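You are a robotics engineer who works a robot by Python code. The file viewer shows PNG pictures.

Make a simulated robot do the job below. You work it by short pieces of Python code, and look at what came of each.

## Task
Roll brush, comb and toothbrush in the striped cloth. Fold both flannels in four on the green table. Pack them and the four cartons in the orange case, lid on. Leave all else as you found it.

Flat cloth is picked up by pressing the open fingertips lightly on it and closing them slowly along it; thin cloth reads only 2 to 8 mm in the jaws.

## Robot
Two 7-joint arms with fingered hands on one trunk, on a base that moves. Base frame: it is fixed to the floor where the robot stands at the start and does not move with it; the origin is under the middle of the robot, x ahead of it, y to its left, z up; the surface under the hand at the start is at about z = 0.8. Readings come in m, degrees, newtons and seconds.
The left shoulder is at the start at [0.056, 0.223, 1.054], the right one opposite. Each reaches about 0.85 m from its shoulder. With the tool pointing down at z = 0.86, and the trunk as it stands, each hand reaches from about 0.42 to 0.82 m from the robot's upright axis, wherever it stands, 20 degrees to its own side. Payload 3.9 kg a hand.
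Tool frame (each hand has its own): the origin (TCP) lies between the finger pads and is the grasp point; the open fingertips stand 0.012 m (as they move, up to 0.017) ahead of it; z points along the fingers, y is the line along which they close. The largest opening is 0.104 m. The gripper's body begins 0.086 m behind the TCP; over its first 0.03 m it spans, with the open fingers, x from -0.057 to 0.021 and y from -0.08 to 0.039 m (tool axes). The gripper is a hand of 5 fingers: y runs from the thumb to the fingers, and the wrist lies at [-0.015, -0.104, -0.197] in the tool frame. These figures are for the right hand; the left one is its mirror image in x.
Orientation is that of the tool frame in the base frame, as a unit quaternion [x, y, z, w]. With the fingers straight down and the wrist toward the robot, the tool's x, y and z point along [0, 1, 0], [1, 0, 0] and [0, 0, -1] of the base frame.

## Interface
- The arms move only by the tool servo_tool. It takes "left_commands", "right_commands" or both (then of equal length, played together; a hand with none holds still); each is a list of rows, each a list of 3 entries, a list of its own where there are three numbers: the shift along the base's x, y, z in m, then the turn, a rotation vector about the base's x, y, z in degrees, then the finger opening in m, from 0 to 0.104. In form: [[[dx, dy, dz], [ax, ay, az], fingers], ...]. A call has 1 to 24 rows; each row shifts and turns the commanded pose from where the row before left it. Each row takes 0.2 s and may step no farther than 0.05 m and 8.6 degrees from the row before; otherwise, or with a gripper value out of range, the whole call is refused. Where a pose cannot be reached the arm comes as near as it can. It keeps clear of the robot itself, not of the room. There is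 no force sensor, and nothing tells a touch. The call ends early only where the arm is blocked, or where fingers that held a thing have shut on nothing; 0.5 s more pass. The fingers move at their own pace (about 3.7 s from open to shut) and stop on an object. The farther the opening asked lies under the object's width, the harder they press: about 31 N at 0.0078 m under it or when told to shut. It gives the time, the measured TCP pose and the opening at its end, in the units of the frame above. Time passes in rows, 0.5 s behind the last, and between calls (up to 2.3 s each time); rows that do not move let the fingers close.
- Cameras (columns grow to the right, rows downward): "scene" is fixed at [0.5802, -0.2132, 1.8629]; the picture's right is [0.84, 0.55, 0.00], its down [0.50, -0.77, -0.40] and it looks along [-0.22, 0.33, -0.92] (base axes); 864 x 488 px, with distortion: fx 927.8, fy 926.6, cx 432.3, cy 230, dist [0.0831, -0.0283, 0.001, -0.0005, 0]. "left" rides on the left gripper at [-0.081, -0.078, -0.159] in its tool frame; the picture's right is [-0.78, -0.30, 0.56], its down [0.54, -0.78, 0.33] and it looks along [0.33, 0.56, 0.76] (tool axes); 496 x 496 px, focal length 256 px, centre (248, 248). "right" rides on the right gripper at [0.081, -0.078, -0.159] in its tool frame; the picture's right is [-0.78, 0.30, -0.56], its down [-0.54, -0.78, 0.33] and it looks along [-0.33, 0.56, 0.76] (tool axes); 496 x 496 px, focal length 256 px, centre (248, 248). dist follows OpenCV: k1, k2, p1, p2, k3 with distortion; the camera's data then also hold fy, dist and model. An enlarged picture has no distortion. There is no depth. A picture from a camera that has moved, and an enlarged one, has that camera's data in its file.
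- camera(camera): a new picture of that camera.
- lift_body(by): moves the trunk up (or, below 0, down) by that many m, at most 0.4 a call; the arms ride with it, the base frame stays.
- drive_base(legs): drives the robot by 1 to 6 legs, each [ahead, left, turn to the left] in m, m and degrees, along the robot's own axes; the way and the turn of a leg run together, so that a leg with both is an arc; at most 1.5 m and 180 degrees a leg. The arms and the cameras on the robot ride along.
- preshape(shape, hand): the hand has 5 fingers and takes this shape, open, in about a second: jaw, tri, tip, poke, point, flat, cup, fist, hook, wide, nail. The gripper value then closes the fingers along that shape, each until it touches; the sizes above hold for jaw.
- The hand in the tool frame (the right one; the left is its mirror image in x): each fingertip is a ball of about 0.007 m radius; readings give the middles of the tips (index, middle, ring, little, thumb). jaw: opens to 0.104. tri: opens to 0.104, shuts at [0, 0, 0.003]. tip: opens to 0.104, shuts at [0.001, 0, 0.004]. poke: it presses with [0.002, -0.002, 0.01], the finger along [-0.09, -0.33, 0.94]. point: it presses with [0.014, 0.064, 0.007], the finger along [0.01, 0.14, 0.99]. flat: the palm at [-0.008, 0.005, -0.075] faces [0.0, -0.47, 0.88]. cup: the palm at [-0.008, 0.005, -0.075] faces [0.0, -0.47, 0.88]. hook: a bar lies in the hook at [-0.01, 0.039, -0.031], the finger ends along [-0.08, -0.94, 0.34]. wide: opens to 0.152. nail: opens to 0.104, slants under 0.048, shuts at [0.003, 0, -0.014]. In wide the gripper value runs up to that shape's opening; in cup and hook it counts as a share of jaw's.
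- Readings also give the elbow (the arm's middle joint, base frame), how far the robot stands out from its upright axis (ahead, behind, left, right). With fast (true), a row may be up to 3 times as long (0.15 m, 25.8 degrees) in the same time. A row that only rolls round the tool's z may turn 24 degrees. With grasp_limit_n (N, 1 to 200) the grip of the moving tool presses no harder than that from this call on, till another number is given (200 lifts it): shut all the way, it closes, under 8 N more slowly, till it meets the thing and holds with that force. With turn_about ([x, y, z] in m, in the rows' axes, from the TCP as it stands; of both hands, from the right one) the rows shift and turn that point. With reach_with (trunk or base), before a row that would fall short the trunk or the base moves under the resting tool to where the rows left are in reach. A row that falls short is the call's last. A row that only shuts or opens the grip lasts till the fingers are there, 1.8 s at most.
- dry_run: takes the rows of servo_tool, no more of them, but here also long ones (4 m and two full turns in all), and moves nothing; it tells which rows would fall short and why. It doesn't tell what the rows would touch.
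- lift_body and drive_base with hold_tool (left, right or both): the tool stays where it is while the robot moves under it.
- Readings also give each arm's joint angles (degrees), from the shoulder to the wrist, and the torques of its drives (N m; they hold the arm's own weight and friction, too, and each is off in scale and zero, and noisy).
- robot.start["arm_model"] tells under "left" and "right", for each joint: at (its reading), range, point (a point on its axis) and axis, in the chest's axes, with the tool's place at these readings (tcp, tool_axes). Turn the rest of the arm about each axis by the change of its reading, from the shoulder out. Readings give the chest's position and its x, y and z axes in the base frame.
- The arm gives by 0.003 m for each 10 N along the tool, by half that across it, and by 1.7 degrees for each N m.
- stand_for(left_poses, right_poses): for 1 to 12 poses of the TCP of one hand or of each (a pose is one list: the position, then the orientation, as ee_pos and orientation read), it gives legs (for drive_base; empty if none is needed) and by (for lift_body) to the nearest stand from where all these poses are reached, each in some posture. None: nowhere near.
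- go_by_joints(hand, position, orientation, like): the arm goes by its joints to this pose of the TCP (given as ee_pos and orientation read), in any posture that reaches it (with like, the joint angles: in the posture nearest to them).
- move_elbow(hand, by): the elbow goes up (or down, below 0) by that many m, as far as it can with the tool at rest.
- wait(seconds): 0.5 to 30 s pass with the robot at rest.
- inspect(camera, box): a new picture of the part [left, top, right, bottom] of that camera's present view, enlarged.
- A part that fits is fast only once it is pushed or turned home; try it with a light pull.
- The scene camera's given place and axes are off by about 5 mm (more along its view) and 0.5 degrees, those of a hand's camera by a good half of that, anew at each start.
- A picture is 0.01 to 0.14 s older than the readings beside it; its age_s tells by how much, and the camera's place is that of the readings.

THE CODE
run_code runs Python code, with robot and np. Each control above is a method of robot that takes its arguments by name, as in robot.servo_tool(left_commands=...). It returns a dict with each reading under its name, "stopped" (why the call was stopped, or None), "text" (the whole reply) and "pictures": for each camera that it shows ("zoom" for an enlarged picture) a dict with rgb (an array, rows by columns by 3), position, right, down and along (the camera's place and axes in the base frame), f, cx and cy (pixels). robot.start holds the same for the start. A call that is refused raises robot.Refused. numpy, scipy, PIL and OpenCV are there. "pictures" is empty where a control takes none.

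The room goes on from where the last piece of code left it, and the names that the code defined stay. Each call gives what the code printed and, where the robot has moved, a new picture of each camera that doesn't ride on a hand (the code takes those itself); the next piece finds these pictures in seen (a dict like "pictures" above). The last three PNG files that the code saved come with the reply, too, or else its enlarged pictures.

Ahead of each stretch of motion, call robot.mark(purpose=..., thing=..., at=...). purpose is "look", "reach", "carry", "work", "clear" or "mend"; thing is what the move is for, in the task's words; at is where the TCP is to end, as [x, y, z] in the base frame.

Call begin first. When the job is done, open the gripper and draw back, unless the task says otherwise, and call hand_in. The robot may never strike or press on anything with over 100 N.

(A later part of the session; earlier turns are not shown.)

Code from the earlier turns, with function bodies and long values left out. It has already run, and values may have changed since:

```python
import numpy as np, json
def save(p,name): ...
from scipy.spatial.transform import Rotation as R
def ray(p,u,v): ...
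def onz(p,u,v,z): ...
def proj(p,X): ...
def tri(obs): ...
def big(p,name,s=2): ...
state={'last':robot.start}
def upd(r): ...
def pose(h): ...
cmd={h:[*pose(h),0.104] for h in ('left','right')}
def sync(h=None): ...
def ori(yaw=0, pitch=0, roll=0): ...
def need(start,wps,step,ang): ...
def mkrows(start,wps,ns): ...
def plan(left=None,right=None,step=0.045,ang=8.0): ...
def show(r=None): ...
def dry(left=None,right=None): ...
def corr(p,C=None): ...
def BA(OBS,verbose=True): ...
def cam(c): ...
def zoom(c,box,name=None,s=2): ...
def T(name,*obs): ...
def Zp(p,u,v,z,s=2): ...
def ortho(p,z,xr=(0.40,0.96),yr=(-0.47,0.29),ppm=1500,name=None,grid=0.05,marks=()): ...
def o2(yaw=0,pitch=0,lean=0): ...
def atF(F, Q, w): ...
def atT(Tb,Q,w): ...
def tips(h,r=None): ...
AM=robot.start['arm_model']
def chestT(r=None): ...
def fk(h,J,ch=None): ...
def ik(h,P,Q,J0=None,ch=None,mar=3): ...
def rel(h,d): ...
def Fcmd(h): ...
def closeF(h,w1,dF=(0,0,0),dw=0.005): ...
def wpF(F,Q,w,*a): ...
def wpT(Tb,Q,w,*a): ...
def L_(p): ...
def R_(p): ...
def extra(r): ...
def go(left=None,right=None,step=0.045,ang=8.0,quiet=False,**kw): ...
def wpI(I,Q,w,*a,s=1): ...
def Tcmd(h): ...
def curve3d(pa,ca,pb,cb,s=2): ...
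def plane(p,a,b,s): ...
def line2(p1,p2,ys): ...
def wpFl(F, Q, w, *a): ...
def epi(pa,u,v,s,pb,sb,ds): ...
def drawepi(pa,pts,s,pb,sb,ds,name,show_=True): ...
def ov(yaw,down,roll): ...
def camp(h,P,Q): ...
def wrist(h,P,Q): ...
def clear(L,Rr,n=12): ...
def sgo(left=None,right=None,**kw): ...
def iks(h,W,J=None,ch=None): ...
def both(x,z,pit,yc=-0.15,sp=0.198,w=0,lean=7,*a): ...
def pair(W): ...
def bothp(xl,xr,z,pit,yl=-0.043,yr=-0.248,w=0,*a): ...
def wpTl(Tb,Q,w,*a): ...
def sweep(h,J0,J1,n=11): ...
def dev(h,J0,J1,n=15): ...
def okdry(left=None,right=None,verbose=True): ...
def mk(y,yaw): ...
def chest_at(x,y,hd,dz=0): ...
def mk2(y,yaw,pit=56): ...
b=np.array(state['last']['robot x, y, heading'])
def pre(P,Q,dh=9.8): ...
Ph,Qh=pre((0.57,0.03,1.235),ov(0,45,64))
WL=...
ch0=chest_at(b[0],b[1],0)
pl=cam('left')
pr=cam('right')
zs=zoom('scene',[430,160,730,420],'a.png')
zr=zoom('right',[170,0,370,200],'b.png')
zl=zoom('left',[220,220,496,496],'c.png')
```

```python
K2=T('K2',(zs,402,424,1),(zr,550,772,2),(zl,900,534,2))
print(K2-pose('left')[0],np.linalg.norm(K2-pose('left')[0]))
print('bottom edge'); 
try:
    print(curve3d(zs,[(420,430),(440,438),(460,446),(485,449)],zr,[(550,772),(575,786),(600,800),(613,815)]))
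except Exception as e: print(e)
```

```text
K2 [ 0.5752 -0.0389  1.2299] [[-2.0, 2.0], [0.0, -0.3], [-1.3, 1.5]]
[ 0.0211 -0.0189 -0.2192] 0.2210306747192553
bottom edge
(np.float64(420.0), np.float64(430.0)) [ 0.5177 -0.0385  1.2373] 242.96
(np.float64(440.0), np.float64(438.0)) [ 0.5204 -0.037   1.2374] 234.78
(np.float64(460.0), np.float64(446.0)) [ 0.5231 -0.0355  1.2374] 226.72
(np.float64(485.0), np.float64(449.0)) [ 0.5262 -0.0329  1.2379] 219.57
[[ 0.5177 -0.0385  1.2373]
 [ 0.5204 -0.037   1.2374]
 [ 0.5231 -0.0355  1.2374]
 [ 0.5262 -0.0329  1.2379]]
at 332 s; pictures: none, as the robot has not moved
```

```python
d2=lambda L:[(2*u,2*v) for u,v in L]
print('bottom edge'); curve3d(zs,d2([(402,424),(420,430),(440,438),(460,446),(485,449),(520,438)]),zr,[(550,772),(575,786),(600,800),(613,815),(600,836),(560,840)])
print('side edge'); curve3d(zs,d2([(408,395),(420,360),(430,310),(440,260),(458,210)]),zr,[(550,772),(555,730),(590,630),(640,548),(680,445),(710,355),(745,270),(775,150),(800,40)])
print('main fold bottom'); T('m',(zs,345,418,1),(zr,417,905,2)); T('diag',(zs,300,398,1),(zr,205,938,2))
for u,v,z in [(345,418,1.17),(380,410,1.17),(260,370,1.2),(570,390,1.21),(520,438,1.215)]: print(Zp(zs,u,v,z,1))
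```

```text
bottom edge
(np.float64(804.0), np.float64(848.0)) [ 0.5756 -0.0381  1.2301] 1.15
(np.float64(840.0), np.float64(860.0)) [ 0.5821 -0.0366  1.2313] 0.2
(np.float64(880.0), np.float64(876.0)) [ 0.5897 -0.0355  1.2327] 0.2
(np.float64(920.0), np.float64(892.0)) [ 0.5972 -0.0344  1.234 ] 0.2
(np.float64(970.0), np.float64(898.0)) [ 0.6054 -0.0306  1.2346] 0.14
(np.float64(1040.0), np.float64(876.0)) [ 0.6139 -0.021   1.2376] 0.14
side edge
(np.float64(816.0), np.float64(790.0)) [ 0.5722 -0.0333  1.2508] 0.32
(np.float64(840.0), np.float64(720.0)) [ 0.5704 -0.0333  1.2944] 0.38
(np.float64(860.0), np.float64(620.0)) [ 0.5657 -0.0299  1.3346] 0.32
(np.float64(880.0), np.float64(520.0)) [ 0.5616 -0.0267  1.3696] 0.42
(np.float64(916.0), np.float64(420.0)) [ 0.5595 -0.0195  1.3931] 0.22
main fold bottom
m [ 0.5568 -0.0365  1.1822] [[2.8, 5.5], [-3.5, -2.9]]
diag [ 0.5251 -0.0252  1.1464] [[-11.2, -17.7], [13.8, 10.8]]
[ 0.5542 -0.0321  1.17  ]
[ 0.5644 -0.0215  1.17  ]
[ 0.5179 -0.0416  1.2   ]
[0.6223 0.0142 1.21  ]
[ 0.615  -0.0141  1.215 ]
at 332 s; pictures: none, as the robot has not moved
```

```python
def rayz(p,u,v,s=2):
    q=corr(p); X=onz(q,u/s,v/s,0.0 if False else 1.25); return q['position'],X
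for nm,p,pts in [('zl body sil',zl,[(900,580),(850,567),(800,553),(950,594)]),('zl flap',zl,[(900,534),(850,527),(800,516),(765,505)])]:
    for u,v in pts: print(nm,(u,v),Zp(p,u,v,1.25))
print(corr(zl)['position'],corr(zr)['position'])
# right camera: where its silhouette rays cross the plane y=-0.03 / -0.015
def ony(p,u,v,y,s=2):
    q=corr(p); c=q['position']; X=onz(q,u/s,v/s,c[2]+0.05); d=X-c; return c+d*(y-c[1])/d[1]
for u,v in [(463,775),(490,695),(515,640),(540,570)]: print('zr body sil',ony(zr,u,v,-0.03),ony(zr,u,v,-0.01))
I=ortho(zs,1.25,(0.46,0.66),(-0.1,0.1),4000,'a.png',0.02,marks=[K2])
```

```text
zl body sil (900, 580) [ 0.5559 -0.027   1.25  ]
zl body sil (850, 567) [ 0.5678 -0.0263  1.25  ]
zl body sil (800, 553) [ 0.5812 -0.0257  1.25  ]
zl body sil (950, 594) [ 0.545  -0.0275  1.25  ]
zl flap (900, 534) [ 0.5577 -0.0372  1.25  ]
zl flap (850, 527) [ 0.5697 -0.0356  1.25  ]
zl flap (800, 516) [ 0.5833 -0.0348  1.25  ]
zl flap (765, 505) [ 0.5939 -0.0351  1.25  ]
[ 0.3605 -0.006   1.4836] [ 0.3794 -0.3266  1.1389]
zr body sil [ 0.5574 -0.03    1.2176] [ 0.5694 -0.01    1.2229]
zr body sil [ 0.5535 -0.03    1.238 ] [ 0.5652 -0.01    1.2447]
zr body sil [ 0.5525 -0.03    1.2528] [ 0.5641 -0.01    1.2605]
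zr body sil [ 0.5495 -0.03    1.2701] [ 0.5609 -0.01    1.279 ]
at 332 s; pictures: a.png
```

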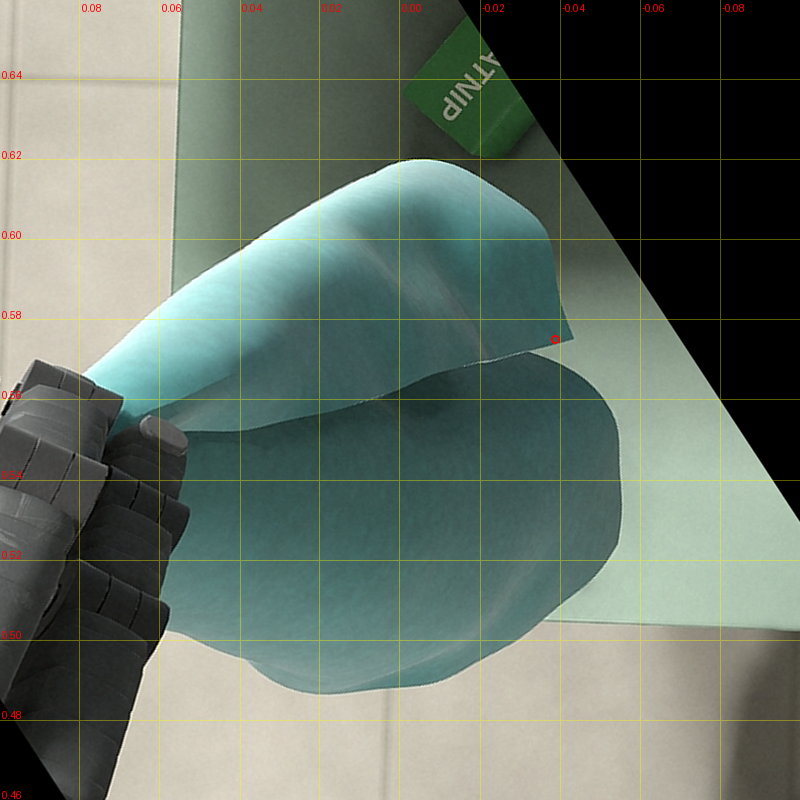

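```python
zt=1.2475
WR1=[((0.515,-0.14,1.17),ov(56,18,48),0.045), wpT((0.540,-0.052,zt),ov(46,5,82),0.04)]
WR2=[wpT((0.565,-0.0265,zt),ov(44,5,82),0.04,0.015),wpT((0.579,-0.0195,zt),ov(37,5,82),0.038,0.012),wpT((0.589,-0.021,zt),ov(30,5,82),0.034,0.012),wpT((0.590,-0.026,zt),ov(27,5,82),0.0,0.045,7)]
iks('right',WR1+WR2); print(okdry(right=WR1+WR2)); clear(None,WR1+WR2)
print(cmd['right'][1].apply([0,0,1]),cmd['right'][1].apply([0,1,0]))
```

```text
right [ 0.515 -0.14   1.17 ] [ 73.  47. -68. 121.  -2. -32. 123.] 0.0 0.0 elb [ 0.18 -0.53  1.09] wr [ 0.34 -0.28  1.15]
right [ 0.557 -0.072  1.252] [ 79.  18. -60. 114.   6. -74. 141.] 0.0 0.0 elb [ 0.29 -0.4   1.09] wr [ 0.35 -0.15  1.24]
right [ 0.582 -0.048  1.252] [ 80.  13. -62. 107.   2. -74. 142.] 0.0 0.0 elb [ 0.3  -0.37  1.1 ] wr [ 0.37 -0.11  1.24]
right [ 0.592 -0.042  1.251] [ 81.   7. -64. 102.  -3. -81. 144.] 0.0 0.0 elb [ 0.31 -0.35  1.11] wr [ 0.37 -0.08  1.24]
right [ 0.599 -0.043  1.251] [ 82.   3. -65.  99.  -7. -88. 145.] 0.0 0.0 elb [ 0.32 -0.32  1.11] wr [ 0.38 -0.05  1.24]
right [ 0.591 -0.033  1.249] [ 83.   1. -66.  98.  -9. -93. 146.] 0.0 0.0 elb [ 0.32 -0.31  1.11] wr [ 0.37 -0.03  1.24]
True
least gap (np.float64(0.113), 'cam', 'cam', 5.91) largest TCP distance 0.393
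[ 0.1619  0.7623 -0.6266] [0.3002 0.5668 0.7672]
at 332 s; pictures: scene
```

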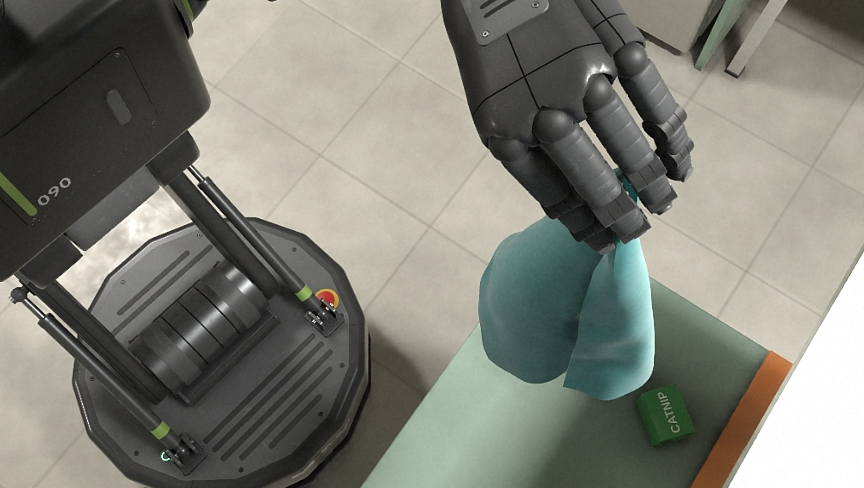

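```python
robot.mark(purpose='reach',thing='teal flannel',at=[0.591,-0.033,1.249])
go(right=WR1,grasp_limit_n=15)
zs=zoom('scene',[430,200,730,460],'a.png')
zr=zoom('right',[130,150,350,370],'b.png')
zl=zoom('left',[330,280,496,446],'c.png')
print(tips('right'))
```

```text
left [ 0.5538 -0.0182  1.4489] err mm [-1.2  1.8 -1.1] deg [-0.  -0.1  0.3] w 0.0 J [116.2, 26.7, -46.0, 85.2, 60.3, -83.9, 4.2] elb [0.361, 0.262, 1.294]
right [ 0.558  -0.0716  1.2512] err mm [ 0.6  0.9 -0.3] deg [-0.1  0.3 -0. ] w 0.0393 J [62.5, 5.1, -40.6, 114.2, -0.6, -75.1, 117.3] elb [0.28, -0.33, 1.01]
t 334.7 base [0.0112, -0.0431, -9.8] chest [-0.0025, -0.0367, 1.1631]
[[ 0.5792 -0.0867  1.2602]
 [ 0.581  -0.0887  1.244 ]
 [ 0.5796 -0.0946  1.2269]
 [ 0.5734 -0.1077  1.2139]
 [ 0.5395 -0.0501  1.2463]]
at 336 s; pictures: scene, a.png, b.png, c.png
```

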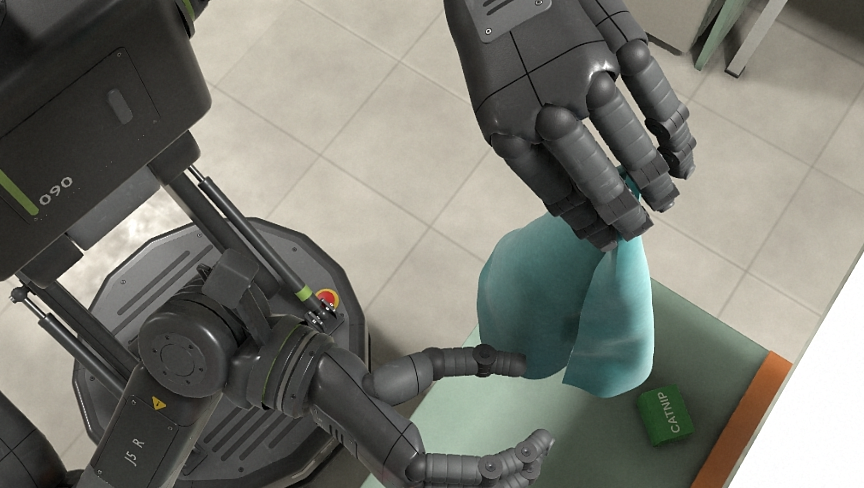

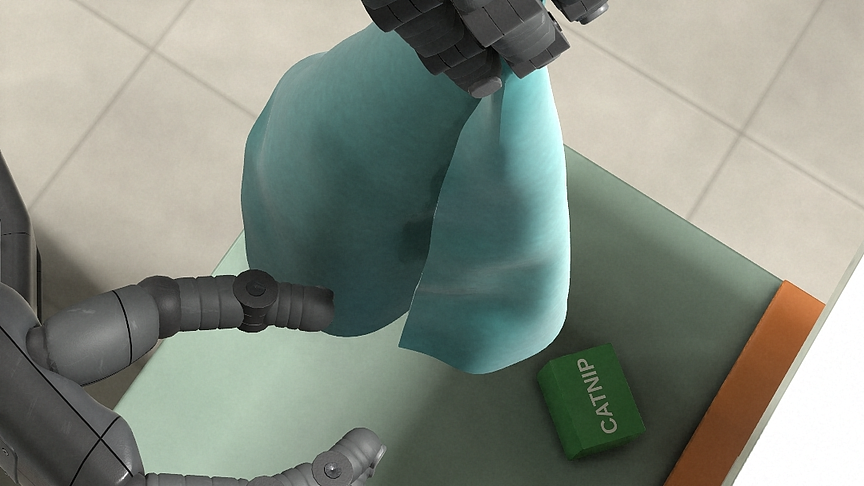

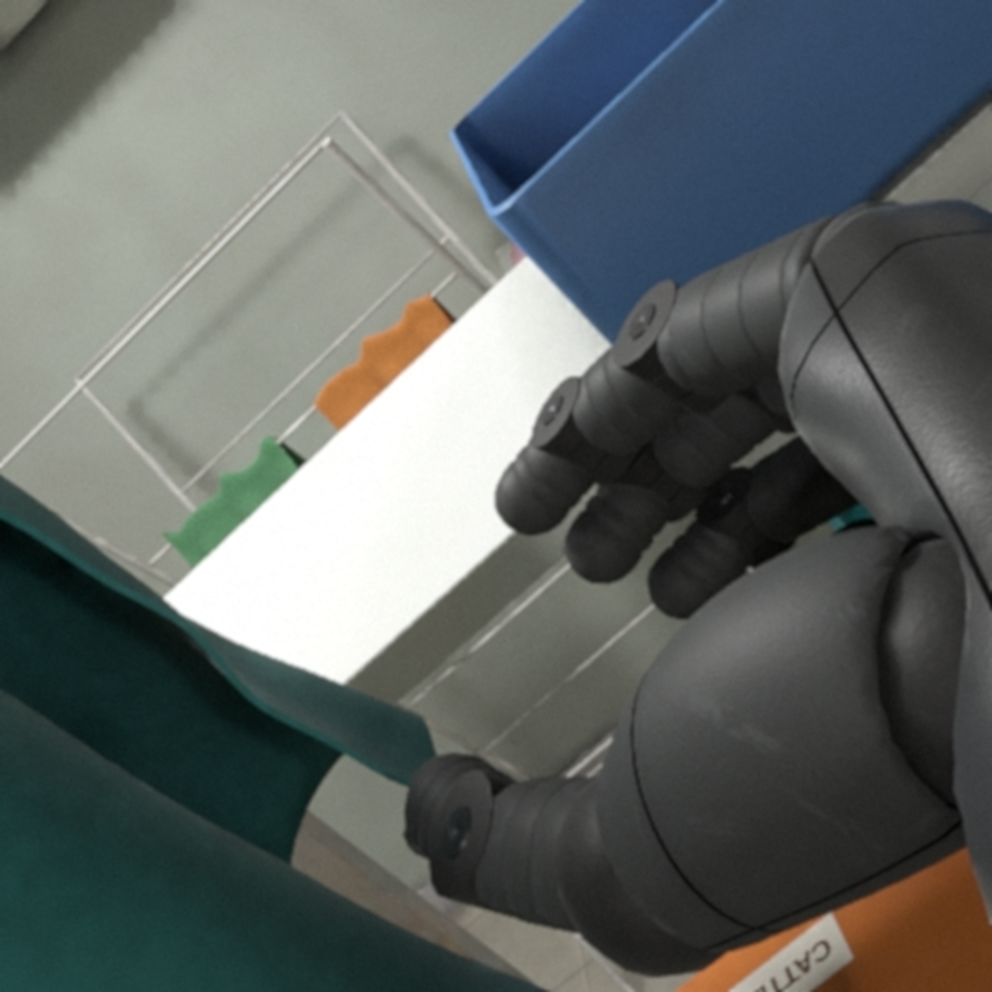

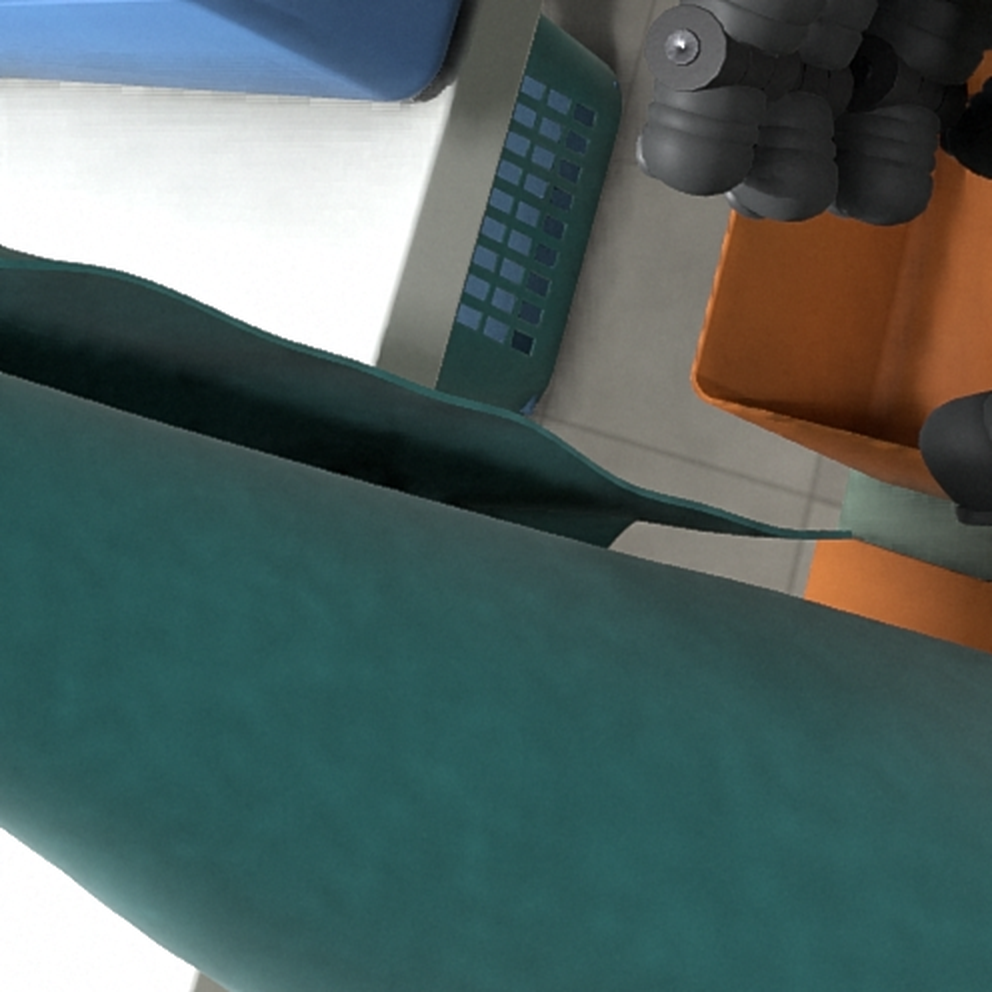

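```python
K2=T('K2',(zs,399,348,1),(zl,850,535,2))
dK=K2-np.array([0.5752,-0.0389,1.2299]); dK[2]=0; print(dK)
zt=1.2485
o=lambda x,y:np.array([x,y+0.001,zt])+dK
WR2=[wpT(o(0.565,-0.0265),ov(44,5,82),0.04,0.015),wpT(o(0.579,-0.0195),ov(37,5,82),0.038,0.012),wpT(o(0.589,-0.021),ov(30,5,82),0.034,0.012)]
go(right=WR2,grasp_limit_n=15)
zs=zoom('scene',[430,200,730,460],'a.png')
zr=zoom('right',[130,200,330,400],'b.png')
zl=zoom('left',[330,280,496,446],'c.png')
print(tips('right'))
```

```text
K2 [ 0.5741 -0.0379  1.2288] [[-0.7, 0.5], [-0.8, 0.7]]
[-0.0011  0.001   0.    ]
left [ 0.5538 -0.0178  1.449 ] err mm [-1.2  2.2 -1. ] deg [-0.1 -0.1  0.4] w 0.0 J [116.1, 26.7, -46.0, 85.3, 60.3, -83.9, 4.3] elb [0.361, 0.262, 1.294]
right [ 0.5978 -0.0392  1.2519] err mm [ 0.4  1.8 -0.2] deg [-0.1  0.1  0.1] w 0.0319 J [72.6, -2.6, -54.0, 99.3, -16.2, -86.0, 132.7] elb [0.308, -0.287, 1.061]
t 338.0 base [0.0113, -0.0431, -9.8] chest [-0.0024, -0.036, 1.1637]
[[ 0.6128 -0.0562  1.2603]
 [ 0.6122 -0.0589  1.2442]
 [ 0.6081 -0.0628  1.2268]
 [ 0.5991 -0.0725  1.2135]
 [ 0.5895 -0.022   1.2494]]
at 339 s; pictures: scene, a.png, b.png, c.png
```

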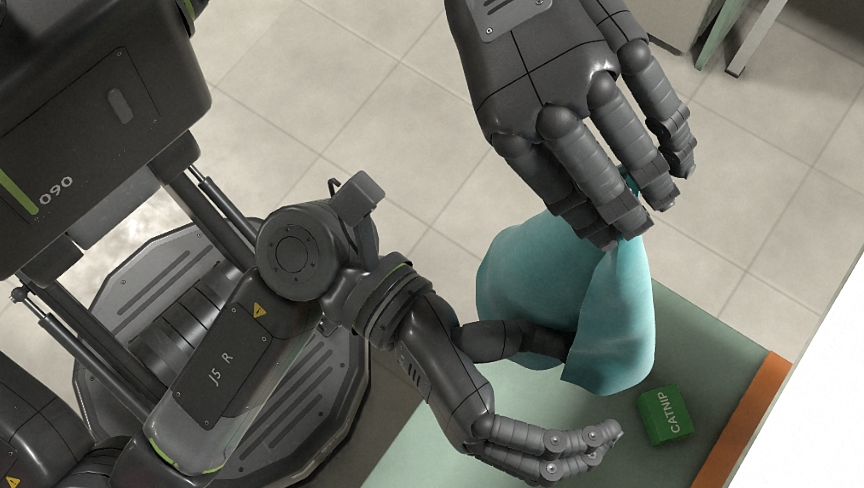

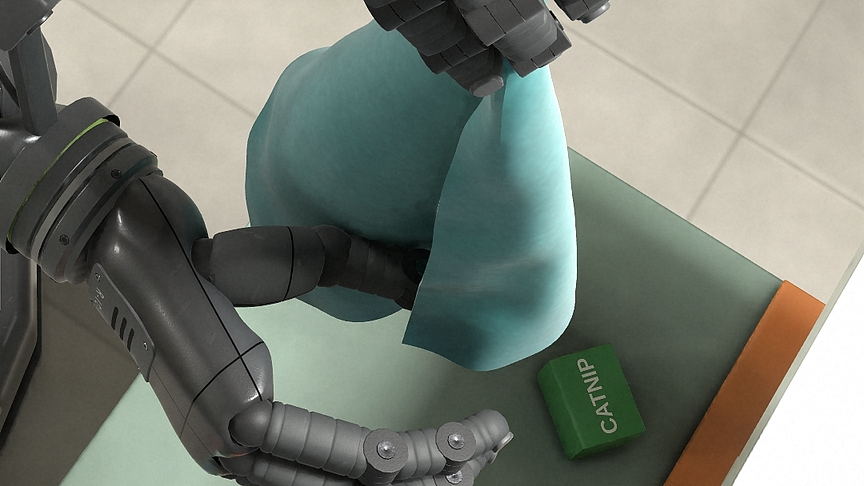

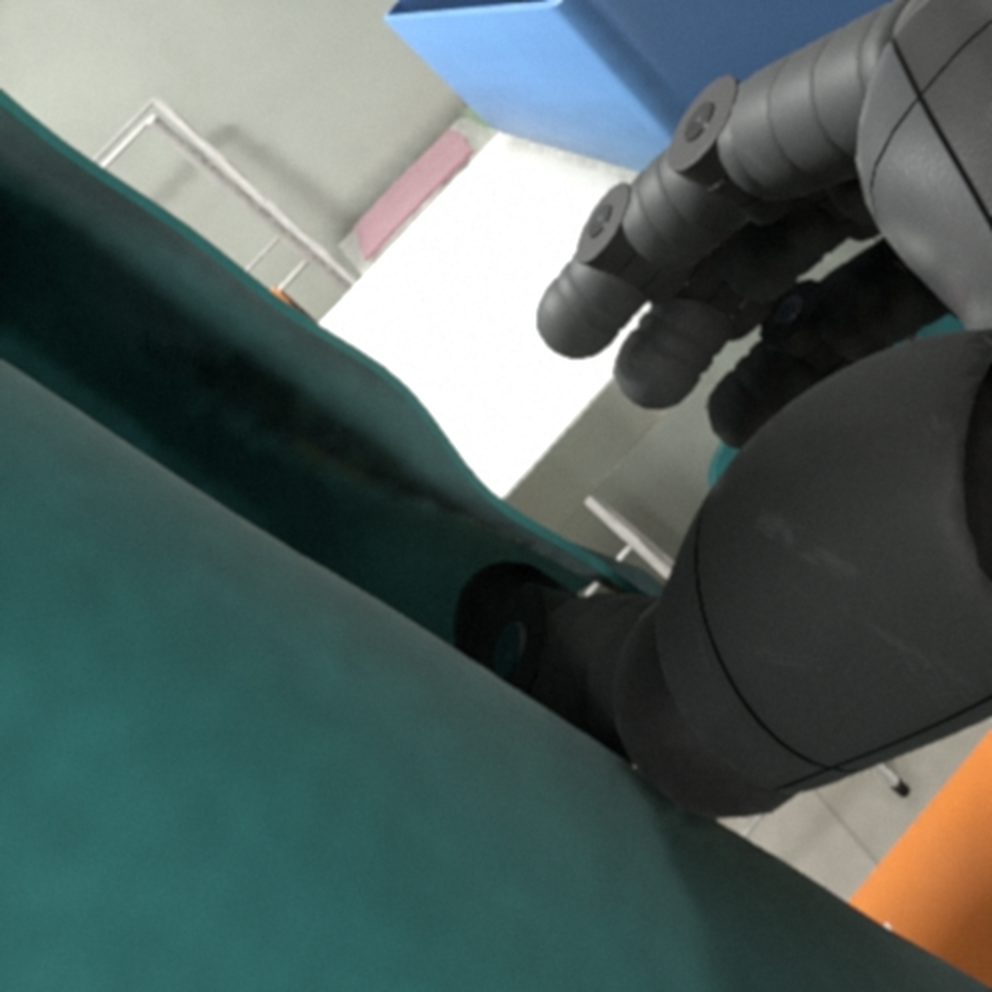

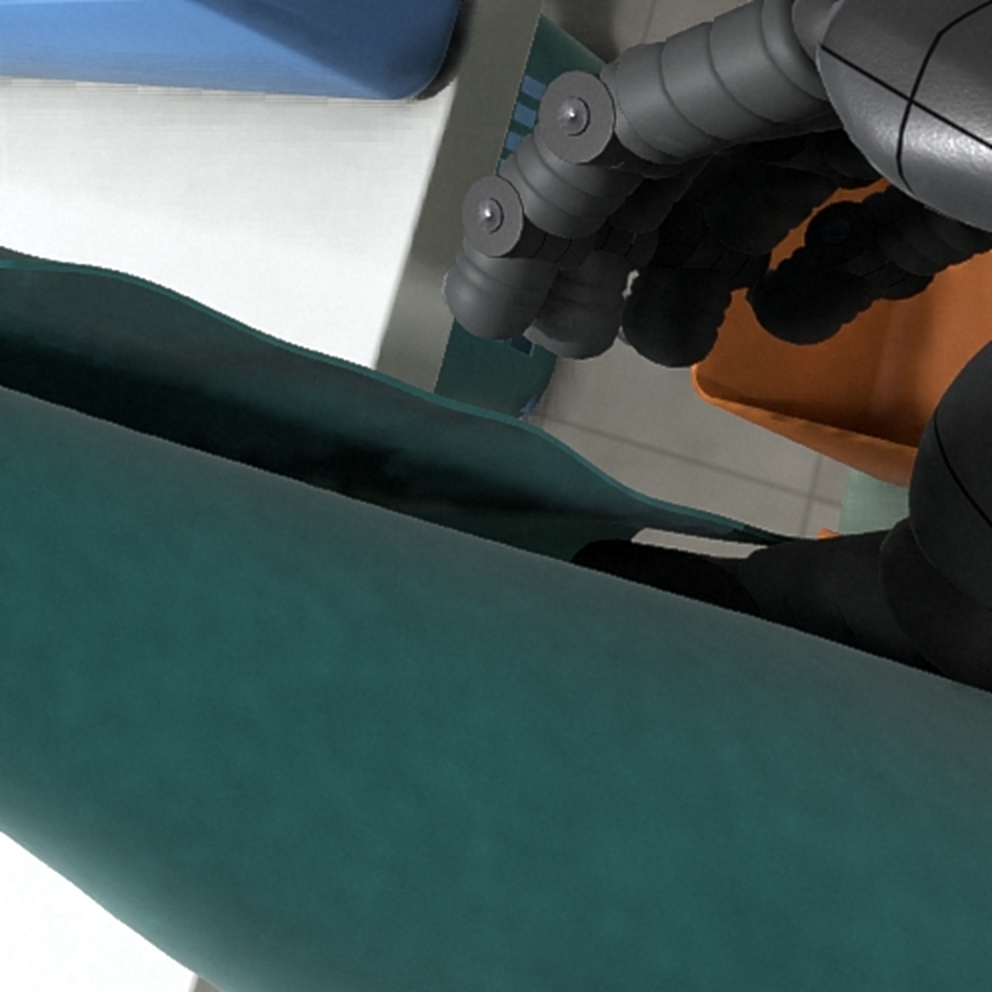

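```python
go(right=[wpT((0.5895,-0.0255,1.2475),ov(27,5,82),0.0,0.045,6)],grasp_limit_n=15)
zs=zoom('scene',[430,200,730,460],'a.png')
zr=zoom('right',[130,200,330,400],'b.png')
zl=zoom('left',[330,280,496,446],'c.png')
print(tips('right')); print(np.linalg.norm(pose('left')[0]-pose('right')[0]))
```

```text
left [ 0.5539 -0.0176  1.4488] err mm [-1.1  2.4 -1.2] deg [-0.1 -0.1  0.2] w 0.0 J [116.0, 26.8, -46.0, 85.4, 60.3, -83.9, 4.3] elb [0.361, 0.262, 1.294]
right [ 0.5896 -0.0323  1.2488] err mm [-0.5  0.7  0.1] deg [-0.1 -0.   0.1] w 0.0 J [79.1, -0.9, -62.5, 98.9, -13.0, -92.5, 141.6] elb [0.316, -0.296, 1.095]
t 341.4 base [0.0113, -0.0431, -9.8] chest [-0.0025, -0.0361, 1.1642]
[[ 0.5946 -0.033   1.252 ]
 [ 0.5932 -0.0334  1.2382]
 [ 0.5895 -0.0371  1.2213]
 [ 0.5795 -0.0456  1.2077]
 [ 0.5898 -0.0244  1.2463]]
0.20369236608179522
at 342 s; pictures: scene, a.png, b.png, c.png
```

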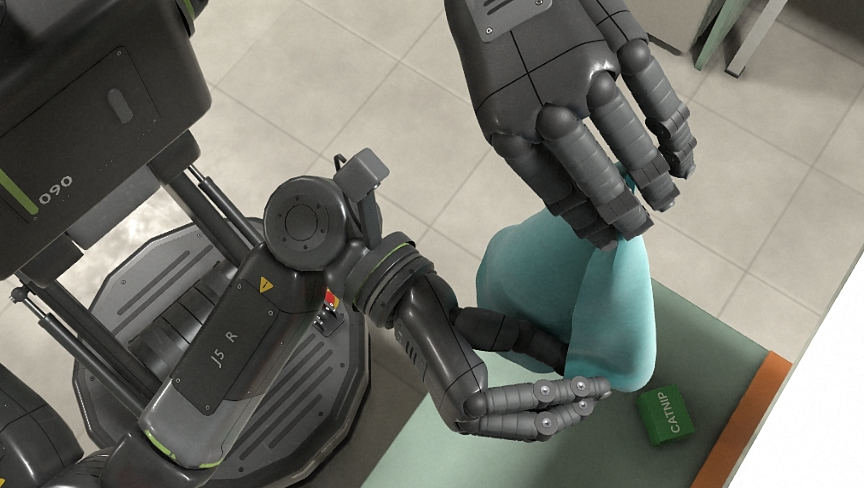

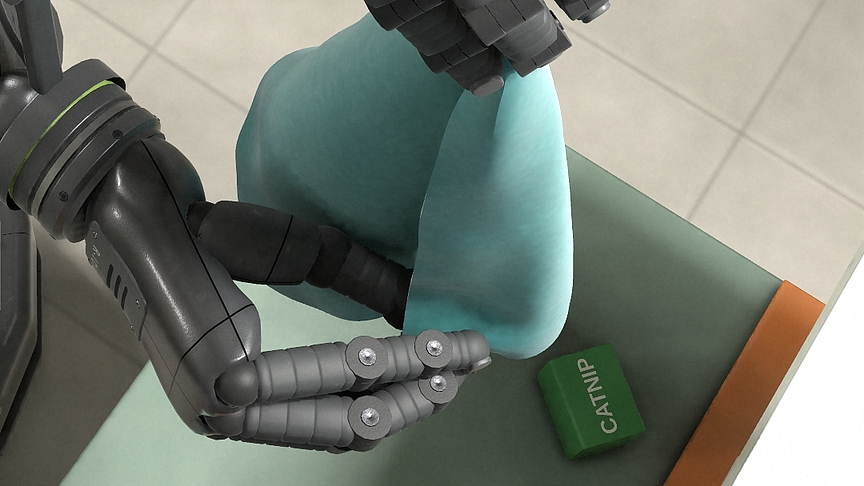

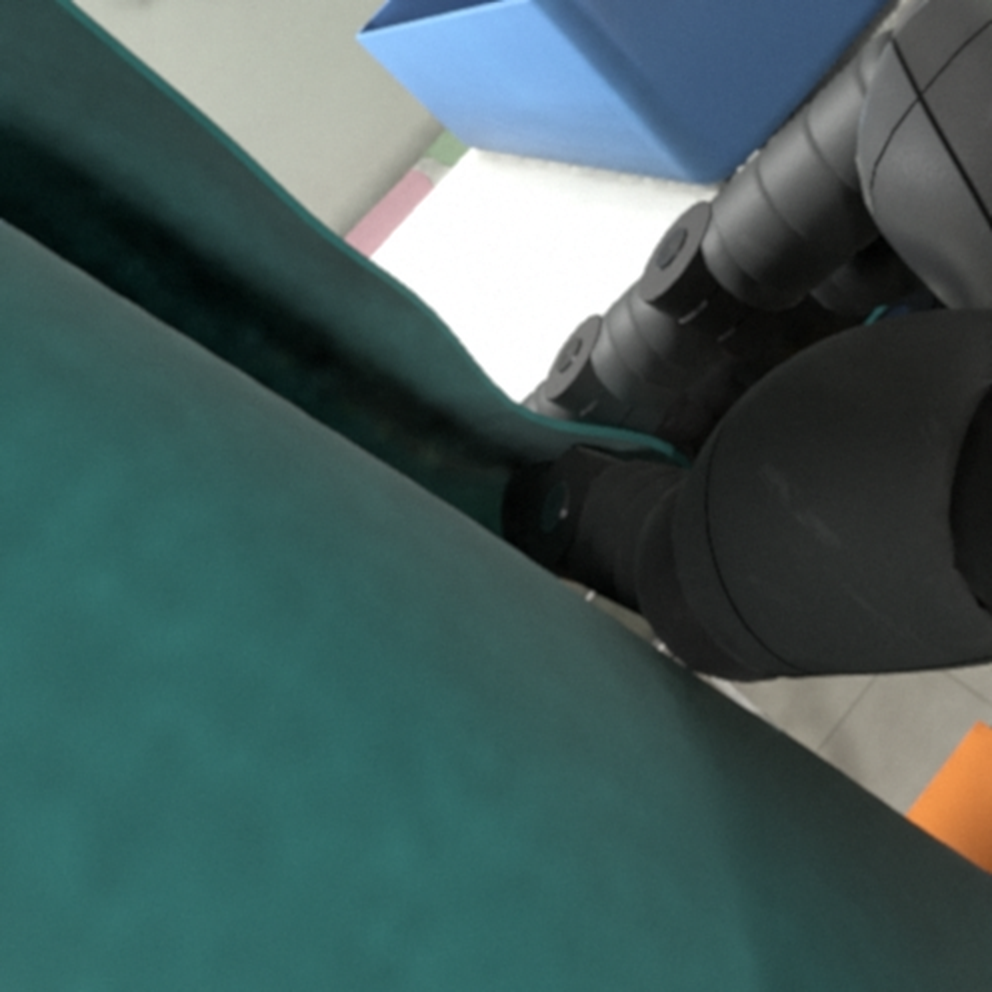

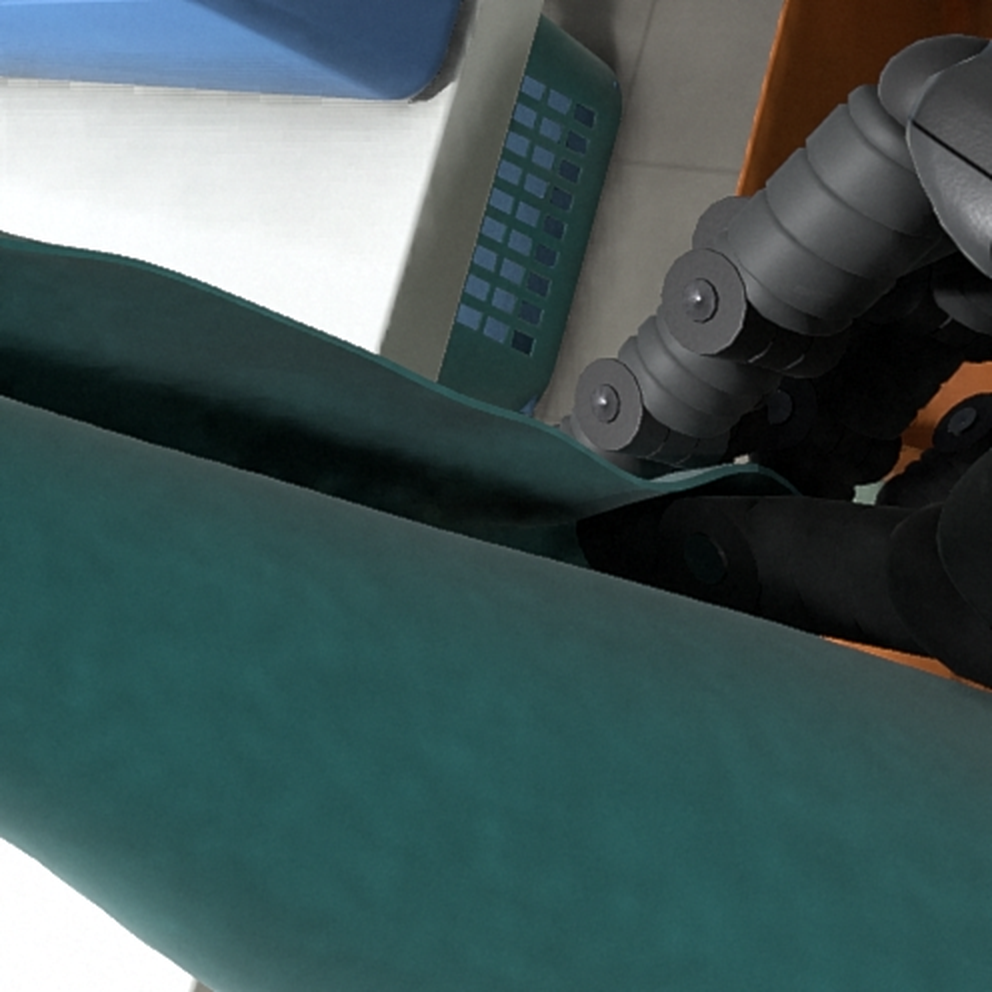

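```python
from scipy.spatial.transform import Slerp
cmd['left'][2]=0; cmd['right'][2]=0
PL1,QL1=pre((0.504,-0.051,1.11),o2(-12,15,-28)); PR1,QR1=pre((0.496,-0.249,1.11),o2(6,15,7))
PL0,QL0=cmd['left'][:2]; PR0,QR0=cmd['right'][:2]
sl=Slerp([0,1],R.concatenate([QL0,QL1]))
d0=PL0-PR0; d1=PL1-PR1
WL=[];WR=[]
for f,Qr in [(0.25,ov(20,10,64)),(0.5,ov(12,24,44)),(0.75,ov(5,48,22)),(1.0,QR1)]:
    c=(PL0+PR0)/2*(1-f)+(PL1+PR1)/2*f
    om=np.arccos(d0@d1/np.linalg.norm(d0)/np.linalg.norm(d1))
    d=(np.sin((1-f)*om)*d0/np.linalg.norm(d0)+np.sin(f*om)*d1/np.linalg.norm(d1))/np.sin(om)*(0.196 if f<1 else 0.198)
    WL.append((c+d/2,sl(f),0)); WR.append((c-d/2,Qr,0))
    print(f,np.round(d/0.2,2),np.round(Qr.apply([1,0,0]),2),np.round(sl(f).apply([0.56,0,-0.83]),2))
iks('left',WL); iks('right',WR); clear(WL,WR); print(okdry(WL,WR))
```

```text
0.25 [-0.08  0.42  0.88] [-0.    0.47  0.89] [-0.12  0.58  0.81]
0.5 [0.03 0.71 0.67] [0.13 0.76 0.63] [0.02 0.69 0.73]
0.75 [0.13 0.9  0.36] [0.2  0.95 0.25] [0.13 0.78 0.61]
1.0 [0.21 0.97 0.  ] [0.03 0.99 0.12] [0.22 0.87 0.45]
left [ 0.54  -0.036  1.378] [108.  29. -45.  94.  61. -87.  21.] 0.0 0.0 elb [0.37 0.27 1.25] wr [0.38 0.08 1.49]
left [ 0.526 -0.058  1.297] [ 98.  30. -44. 104.  61. -87.  37.] 0.0 0.0 elb [0.38 0.28 1.2 ] wr [0.39 0.07 1.42]
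left [ 0.512 -0.09   1.206] [ 85.  30. -45. 112.  57. -84.  52.] 0.0 0.0 elb [0.39 0.27 1.14] wr [0.39 0.05 1.34]
left [ 0.495 -0.135  1.11 ] [ 71.  27. -48. 115.  50. -78.  65.] 0.0 0.0 elb [0.38 0.26 1.07] wr [0.4  0.02 1.24]
right [ 0.556 -0.12   1.201] [ 76.  17. -71. 115. -18. -95. 133.] 0.0 0.0 elb [ 0.29 -0.39  1.08] wr [ 0.33 -0.11  1.18]
right [ 0.521 -0.2    1.162] [ 79.  34. -75. 128. -10. -94. 117.] 0.0 0.0 elb [ 0.24 -0.48  1.1 ] wr [ 0.3  -0.18  1.16]
right [ 0.487 -0.271  1.134] [ 88.  51. -73. 134.  21. -84.  92.] 0.0 0.0 elb [ 0.17 -0.54  1.15] wr [ 0.28 -0.26  1.21]
right [ 0.454 -0.328  1.11 ] [ 91.  62. -65. 123.  63. -74.  57.] 0.0 0.0 elb [ 0.11 -0.57  1.16] wr [ 0.3  -0.36  1.27]
least gap (np.float64(0.114), 'cam', 'cam', 0.09) largest TCP distance 0.203
True
at 342 s; pictures: scene
```

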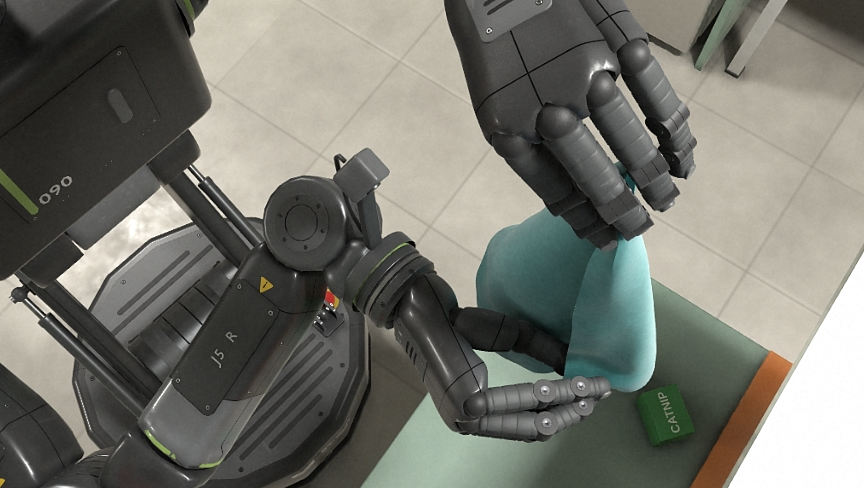

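```python
robot.mark(purpose='carry',thing='teal flannel',at=[0.504,-0.051,1.11])
go(left=WL,right=WR,step=0.04,grasp_limit_n=15)
r=upd(robot.drive_base(legs=[[0,0,9.8]])); sync(); cmd['left'][2]=0; cmd['right'][2]=0; show()
pl=cam('left'); big(pl,'a.png',2)
pr=cam('right'); big(pr,'b.png',2)
```

```text
left [ 0.493  -0.1366  1.1075] err mm [-2.4 -1.8 -2.5] deg [0.2 0.  0.1] w 0.0 J [71.1, 27.1, -47.8, 115.6, 49.2, -78.4, 65.2] elb [0.375, 0.261, 1.066]
right [ 0.4531 -0.3303  1.1107] err mm [-0.8 -1.9  0.7] deg [-0.1  0.2  0.3] w 0.0 J [94.0, 63.3, -68.9, 123.2, 64.5, -72.2, 56.9] elb [0.108, -0.572, 1.174]
t 345.6 base [0.0113, -0.0431, -9.8] chest [-0.0035, -0.0383, 1.1642]
left [ 0.5029 -0.0548  1.1082] err mm [0. 0. 0.] deg [0. 0. 0.] w 0.0 J [71.2, 27.1, -47.7, 115.6, 49.4, -78.4, 65.0] elb [0.32, 0.317, 1.066]
right [ 0.495  -0.253   1.1103] err mm [0. 0. 0.] deg [0. 0. 0.] w 0.0 J [94.0, 63.3, -68.9, 123.3, 64.3, -72.3, 57.1] elb [0.195, -0.549, 1.174]
t 347.5 base [0.0076, -0.0418, -0.4] chest [-0.0034, -0.0408, 1.1642]
at 349 s; pictures: scene, a.png, b.png
```

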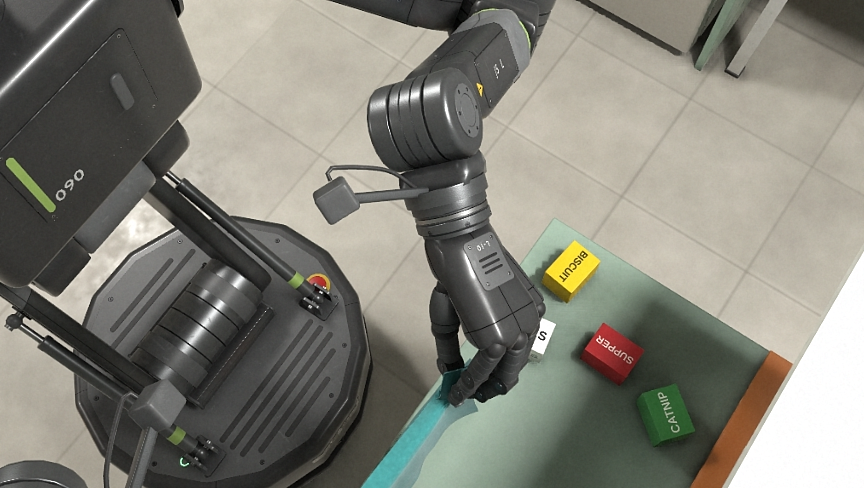

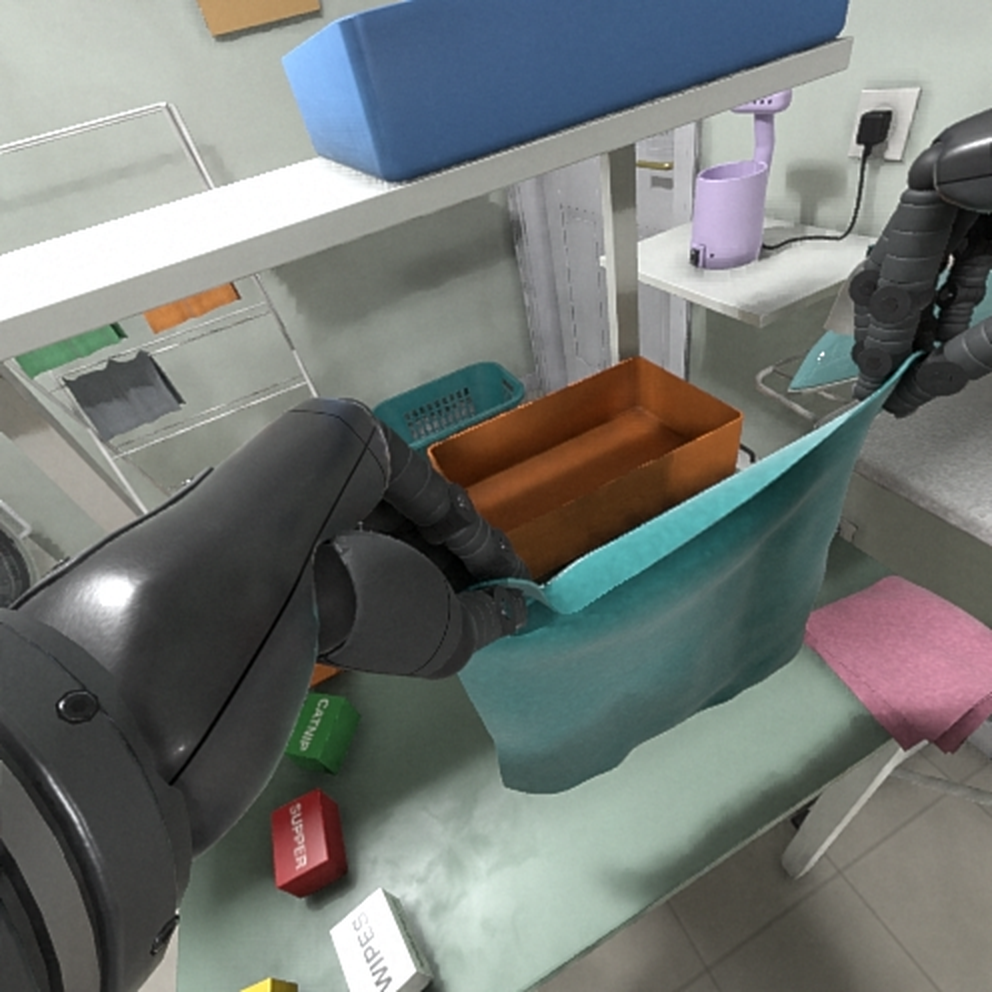

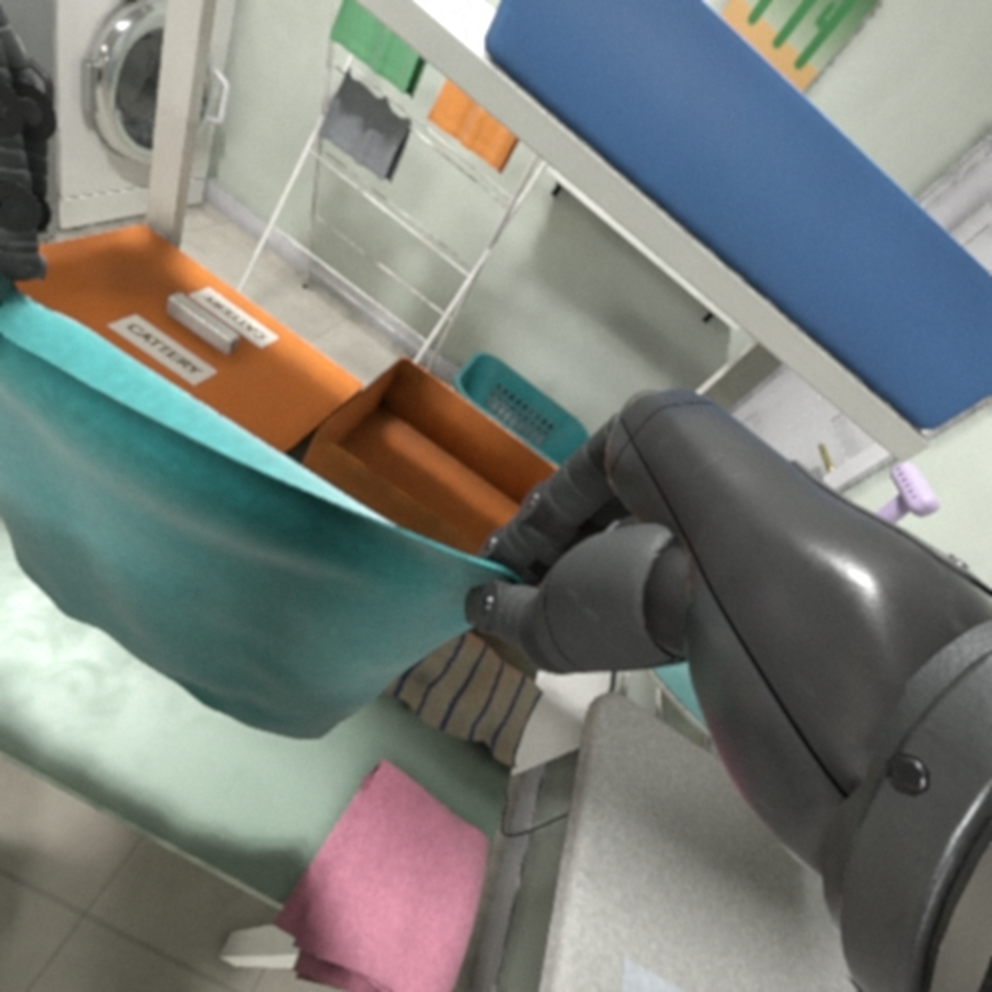

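```python
zl=zoom('left',[210,160,470,420],'a.png')
zr=zoom('right',[0,120,270,390],'b.png')
zs=zoom('scene',[330,320,570,488],'c.png')
```

```text
at 349 s; pictures: a.png, b.png, c.png
```

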